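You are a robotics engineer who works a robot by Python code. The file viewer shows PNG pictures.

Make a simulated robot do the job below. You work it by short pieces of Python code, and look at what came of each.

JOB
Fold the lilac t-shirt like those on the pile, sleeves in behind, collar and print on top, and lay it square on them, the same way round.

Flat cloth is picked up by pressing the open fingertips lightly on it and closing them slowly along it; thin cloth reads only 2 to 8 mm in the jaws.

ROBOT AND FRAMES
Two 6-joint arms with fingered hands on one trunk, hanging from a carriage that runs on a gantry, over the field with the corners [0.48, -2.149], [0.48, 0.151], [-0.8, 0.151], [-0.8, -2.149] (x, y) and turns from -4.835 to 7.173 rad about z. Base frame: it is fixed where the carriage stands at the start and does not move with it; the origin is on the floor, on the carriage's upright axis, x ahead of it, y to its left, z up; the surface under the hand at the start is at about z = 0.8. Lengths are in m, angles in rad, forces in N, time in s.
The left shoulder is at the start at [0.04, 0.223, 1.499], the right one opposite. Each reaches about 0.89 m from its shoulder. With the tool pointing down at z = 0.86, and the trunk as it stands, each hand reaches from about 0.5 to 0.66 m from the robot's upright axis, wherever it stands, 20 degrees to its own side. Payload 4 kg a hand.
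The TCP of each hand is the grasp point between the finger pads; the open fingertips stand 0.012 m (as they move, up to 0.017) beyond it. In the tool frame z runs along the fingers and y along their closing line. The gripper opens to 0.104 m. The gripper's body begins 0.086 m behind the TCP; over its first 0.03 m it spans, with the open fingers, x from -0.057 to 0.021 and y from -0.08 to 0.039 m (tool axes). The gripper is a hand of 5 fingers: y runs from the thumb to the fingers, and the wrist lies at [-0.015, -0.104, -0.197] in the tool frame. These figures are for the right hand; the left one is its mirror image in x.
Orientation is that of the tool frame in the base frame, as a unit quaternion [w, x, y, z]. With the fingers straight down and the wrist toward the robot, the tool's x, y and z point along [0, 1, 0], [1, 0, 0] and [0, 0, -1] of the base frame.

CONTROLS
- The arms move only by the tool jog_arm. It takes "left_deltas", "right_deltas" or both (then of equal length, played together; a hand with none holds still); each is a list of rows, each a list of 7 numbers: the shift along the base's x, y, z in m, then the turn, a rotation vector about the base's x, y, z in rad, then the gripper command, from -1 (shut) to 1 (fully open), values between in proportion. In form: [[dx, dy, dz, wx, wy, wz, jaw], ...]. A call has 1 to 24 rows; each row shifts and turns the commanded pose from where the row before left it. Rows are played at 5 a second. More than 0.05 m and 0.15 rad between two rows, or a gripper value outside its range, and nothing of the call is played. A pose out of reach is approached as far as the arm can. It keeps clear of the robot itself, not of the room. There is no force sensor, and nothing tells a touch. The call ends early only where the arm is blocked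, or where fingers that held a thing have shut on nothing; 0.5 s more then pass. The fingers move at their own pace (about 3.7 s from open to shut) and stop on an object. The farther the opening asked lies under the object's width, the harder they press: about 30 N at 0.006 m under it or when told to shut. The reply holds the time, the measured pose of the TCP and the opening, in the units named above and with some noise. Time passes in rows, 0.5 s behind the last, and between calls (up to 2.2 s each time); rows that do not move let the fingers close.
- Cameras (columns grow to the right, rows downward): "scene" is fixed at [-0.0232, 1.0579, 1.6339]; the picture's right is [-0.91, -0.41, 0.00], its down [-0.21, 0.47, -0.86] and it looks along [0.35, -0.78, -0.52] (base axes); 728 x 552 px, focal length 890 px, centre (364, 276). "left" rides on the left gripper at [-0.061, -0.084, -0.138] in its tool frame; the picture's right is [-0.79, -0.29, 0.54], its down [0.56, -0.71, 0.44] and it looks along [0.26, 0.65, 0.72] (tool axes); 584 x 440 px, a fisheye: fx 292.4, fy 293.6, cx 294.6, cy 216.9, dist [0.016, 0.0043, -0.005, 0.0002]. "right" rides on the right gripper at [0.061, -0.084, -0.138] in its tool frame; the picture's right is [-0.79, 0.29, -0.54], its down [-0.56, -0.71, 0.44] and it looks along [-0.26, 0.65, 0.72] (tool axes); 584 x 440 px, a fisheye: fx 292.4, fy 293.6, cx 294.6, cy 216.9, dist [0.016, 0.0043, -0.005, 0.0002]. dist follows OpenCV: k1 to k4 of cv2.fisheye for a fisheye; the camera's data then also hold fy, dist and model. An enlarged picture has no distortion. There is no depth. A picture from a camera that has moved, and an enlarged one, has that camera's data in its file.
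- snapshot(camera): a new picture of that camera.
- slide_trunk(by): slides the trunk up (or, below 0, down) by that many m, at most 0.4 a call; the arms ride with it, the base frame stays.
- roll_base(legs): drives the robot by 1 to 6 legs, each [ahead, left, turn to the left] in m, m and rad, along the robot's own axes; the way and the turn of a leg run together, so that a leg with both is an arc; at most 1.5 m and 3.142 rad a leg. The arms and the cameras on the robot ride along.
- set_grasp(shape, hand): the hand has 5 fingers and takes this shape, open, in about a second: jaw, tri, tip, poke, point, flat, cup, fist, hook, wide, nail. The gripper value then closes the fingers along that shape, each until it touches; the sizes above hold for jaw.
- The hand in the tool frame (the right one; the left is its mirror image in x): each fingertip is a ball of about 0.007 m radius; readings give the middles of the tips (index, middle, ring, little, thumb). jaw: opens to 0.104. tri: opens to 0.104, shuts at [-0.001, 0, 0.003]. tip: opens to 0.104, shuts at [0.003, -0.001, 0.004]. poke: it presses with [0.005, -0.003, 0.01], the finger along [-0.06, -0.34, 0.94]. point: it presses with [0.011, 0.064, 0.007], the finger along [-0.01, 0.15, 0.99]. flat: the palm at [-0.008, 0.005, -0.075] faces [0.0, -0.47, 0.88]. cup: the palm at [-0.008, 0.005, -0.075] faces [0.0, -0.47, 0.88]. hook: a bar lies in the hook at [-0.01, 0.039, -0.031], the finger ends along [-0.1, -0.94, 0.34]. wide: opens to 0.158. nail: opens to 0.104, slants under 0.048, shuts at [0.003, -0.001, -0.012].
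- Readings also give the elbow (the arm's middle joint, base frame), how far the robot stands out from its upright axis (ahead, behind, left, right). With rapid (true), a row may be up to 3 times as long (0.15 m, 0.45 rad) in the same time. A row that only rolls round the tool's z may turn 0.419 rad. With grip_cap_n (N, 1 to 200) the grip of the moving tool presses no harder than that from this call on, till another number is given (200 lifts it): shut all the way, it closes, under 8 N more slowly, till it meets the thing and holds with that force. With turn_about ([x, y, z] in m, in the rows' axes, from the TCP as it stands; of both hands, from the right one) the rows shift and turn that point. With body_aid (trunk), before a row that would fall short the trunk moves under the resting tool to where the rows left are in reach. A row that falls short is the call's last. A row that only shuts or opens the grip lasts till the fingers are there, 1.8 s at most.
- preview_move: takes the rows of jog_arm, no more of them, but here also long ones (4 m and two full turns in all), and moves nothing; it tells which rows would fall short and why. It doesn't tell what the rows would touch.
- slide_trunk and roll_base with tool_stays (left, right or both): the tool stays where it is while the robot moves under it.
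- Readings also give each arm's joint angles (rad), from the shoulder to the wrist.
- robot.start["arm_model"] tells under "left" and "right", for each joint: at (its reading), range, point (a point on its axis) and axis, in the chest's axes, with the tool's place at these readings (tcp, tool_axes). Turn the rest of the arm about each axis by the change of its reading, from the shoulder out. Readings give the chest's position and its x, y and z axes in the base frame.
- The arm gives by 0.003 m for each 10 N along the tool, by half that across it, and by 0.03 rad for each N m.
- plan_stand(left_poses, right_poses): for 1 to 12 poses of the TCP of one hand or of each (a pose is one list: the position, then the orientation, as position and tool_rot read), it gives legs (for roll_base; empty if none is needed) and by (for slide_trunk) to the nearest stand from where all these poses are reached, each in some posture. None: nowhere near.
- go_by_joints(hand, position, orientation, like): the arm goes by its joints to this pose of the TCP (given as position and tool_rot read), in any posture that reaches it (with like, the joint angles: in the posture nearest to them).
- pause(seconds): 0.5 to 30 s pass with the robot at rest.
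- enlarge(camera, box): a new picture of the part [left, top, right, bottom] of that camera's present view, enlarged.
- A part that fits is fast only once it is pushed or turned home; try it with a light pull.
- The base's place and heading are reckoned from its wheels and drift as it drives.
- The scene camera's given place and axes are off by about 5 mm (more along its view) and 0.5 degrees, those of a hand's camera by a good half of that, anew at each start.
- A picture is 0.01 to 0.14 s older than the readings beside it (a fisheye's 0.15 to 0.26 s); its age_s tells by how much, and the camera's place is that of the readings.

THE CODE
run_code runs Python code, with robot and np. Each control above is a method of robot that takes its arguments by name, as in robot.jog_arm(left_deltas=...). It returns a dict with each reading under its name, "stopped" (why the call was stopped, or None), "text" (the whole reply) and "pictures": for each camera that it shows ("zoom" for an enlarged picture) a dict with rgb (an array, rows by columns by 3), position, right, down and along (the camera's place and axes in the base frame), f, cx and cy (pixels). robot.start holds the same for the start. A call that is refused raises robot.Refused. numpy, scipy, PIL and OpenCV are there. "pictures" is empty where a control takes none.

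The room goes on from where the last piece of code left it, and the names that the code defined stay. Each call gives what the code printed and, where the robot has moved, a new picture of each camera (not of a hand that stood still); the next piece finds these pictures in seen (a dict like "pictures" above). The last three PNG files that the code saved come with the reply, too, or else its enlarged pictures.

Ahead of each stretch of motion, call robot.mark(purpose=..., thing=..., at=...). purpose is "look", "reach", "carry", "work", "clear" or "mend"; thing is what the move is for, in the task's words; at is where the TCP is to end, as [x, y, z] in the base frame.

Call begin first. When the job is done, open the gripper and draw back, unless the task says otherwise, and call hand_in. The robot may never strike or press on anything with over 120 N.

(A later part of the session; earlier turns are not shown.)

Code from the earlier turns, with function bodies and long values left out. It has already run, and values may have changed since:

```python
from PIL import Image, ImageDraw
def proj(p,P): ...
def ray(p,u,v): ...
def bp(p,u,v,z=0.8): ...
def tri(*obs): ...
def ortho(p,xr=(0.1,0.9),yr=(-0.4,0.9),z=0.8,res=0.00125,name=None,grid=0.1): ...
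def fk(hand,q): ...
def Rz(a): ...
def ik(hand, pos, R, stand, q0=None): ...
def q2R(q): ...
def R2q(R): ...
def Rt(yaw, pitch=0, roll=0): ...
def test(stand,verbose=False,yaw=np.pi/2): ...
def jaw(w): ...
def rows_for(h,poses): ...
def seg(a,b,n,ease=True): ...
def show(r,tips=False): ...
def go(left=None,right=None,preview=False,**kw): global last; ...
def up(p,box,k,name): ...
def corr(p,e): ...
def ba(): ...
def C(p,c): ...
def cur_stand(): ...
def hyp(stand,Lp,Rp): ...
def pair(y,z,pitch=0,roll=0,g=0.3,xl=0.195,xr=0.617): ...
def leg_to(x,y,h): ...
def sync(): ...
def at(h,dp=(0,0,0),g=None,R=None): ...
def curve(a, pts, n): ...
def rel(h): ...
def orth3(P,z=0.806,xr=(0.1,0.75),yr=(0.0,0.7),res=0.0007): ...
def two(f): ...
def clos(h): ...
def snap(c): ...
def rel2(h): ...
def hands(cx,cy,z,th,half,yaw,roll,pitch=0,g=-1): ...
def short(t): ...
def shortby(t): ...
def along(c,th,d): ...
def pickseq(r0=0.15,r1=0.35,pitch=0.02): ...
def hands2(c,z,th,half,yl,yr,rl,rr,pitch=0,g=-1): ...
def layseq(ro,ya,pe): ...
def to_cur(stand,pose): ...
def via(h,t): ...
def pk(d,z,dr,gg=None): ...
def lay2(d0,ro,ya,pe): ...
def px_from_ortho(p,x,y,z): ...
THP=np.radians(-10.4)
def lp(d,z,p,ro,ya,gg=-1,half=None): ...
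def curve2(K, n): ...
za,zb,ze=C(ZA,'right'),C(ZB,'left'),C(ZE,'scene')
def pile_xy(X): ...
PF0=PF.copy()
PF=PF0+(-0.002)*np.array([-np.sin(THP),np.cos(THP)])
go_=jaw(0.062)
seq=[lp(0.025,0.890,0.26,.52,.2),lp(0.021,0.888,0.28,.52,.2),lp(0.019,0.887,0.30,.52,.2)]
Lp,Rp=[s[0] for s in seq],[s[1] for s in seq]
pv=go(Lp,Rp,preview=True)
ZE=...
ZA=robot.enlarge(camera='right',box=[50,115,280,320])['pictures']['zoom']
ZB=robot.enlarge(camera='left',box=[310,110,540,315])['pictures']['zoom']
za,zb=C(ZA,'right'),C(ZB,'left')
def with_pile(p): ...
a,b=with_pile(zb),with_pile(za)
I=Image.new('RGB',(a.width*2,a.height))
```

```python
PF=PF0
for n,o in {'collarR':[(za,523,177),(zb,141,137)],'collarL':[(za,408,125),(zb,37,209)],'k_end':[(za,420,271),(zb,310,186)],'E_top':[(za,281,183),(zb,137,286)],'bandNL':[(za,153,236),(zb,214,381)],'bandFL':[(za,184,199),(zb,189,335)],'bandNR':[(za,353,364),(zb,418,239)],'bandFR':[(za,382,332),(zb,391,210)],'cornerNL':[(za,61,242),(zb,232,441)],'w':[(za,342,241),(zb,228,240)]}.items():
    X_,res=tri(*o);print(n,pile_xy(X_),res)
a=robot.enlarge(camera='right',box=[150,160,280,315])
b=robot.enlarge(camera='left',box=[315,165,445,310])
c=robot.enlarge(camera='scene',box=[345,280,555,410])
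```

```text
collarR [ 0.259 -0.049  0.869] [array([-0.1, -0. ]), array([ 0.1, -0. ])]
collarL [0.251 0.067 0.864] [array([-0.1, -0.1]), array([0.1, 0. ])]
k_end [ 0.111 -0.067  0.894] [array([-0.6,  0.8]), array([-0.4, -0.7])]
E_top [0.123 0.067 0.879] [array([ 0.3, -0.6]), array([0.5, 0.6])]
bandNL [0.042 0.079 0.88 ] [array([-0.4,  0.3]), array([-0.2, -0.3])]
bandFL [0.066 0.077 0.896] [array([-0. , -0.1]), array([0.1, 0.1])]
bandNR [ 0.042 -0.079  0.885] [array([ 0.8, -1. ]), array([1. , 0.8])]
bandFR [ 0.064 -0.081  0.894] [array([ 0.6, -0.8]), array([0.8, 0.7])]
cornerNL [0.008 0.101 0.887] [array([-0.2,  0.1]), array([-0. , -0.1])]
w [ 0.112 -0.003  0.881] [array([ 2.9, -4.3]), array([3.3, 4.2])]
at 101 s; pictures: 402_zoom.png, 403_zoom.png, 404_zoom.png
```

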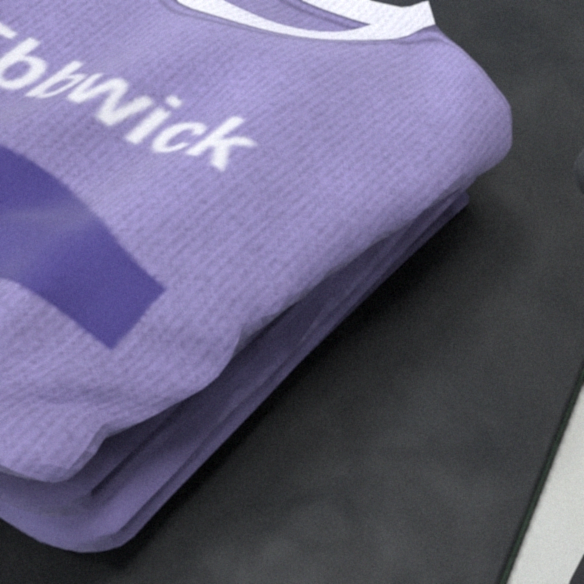

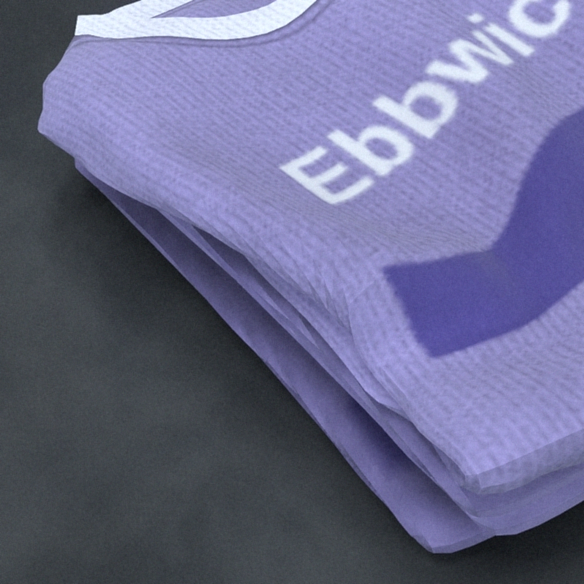

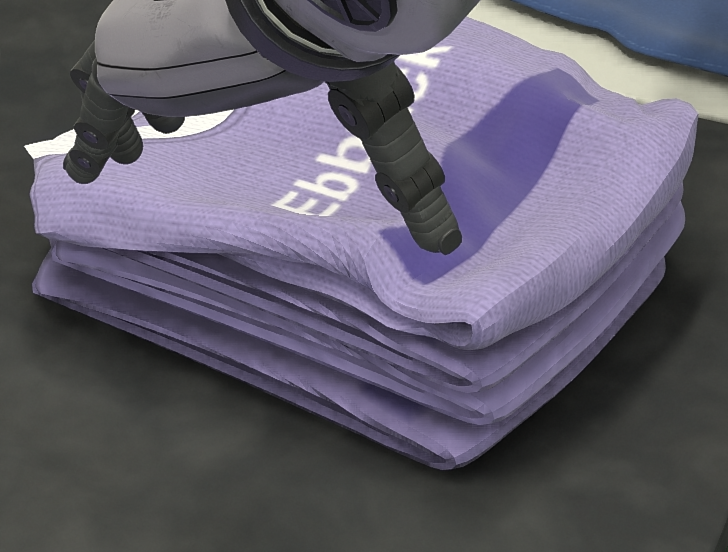

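Request:
hand_in()

```text
Handed in.
```

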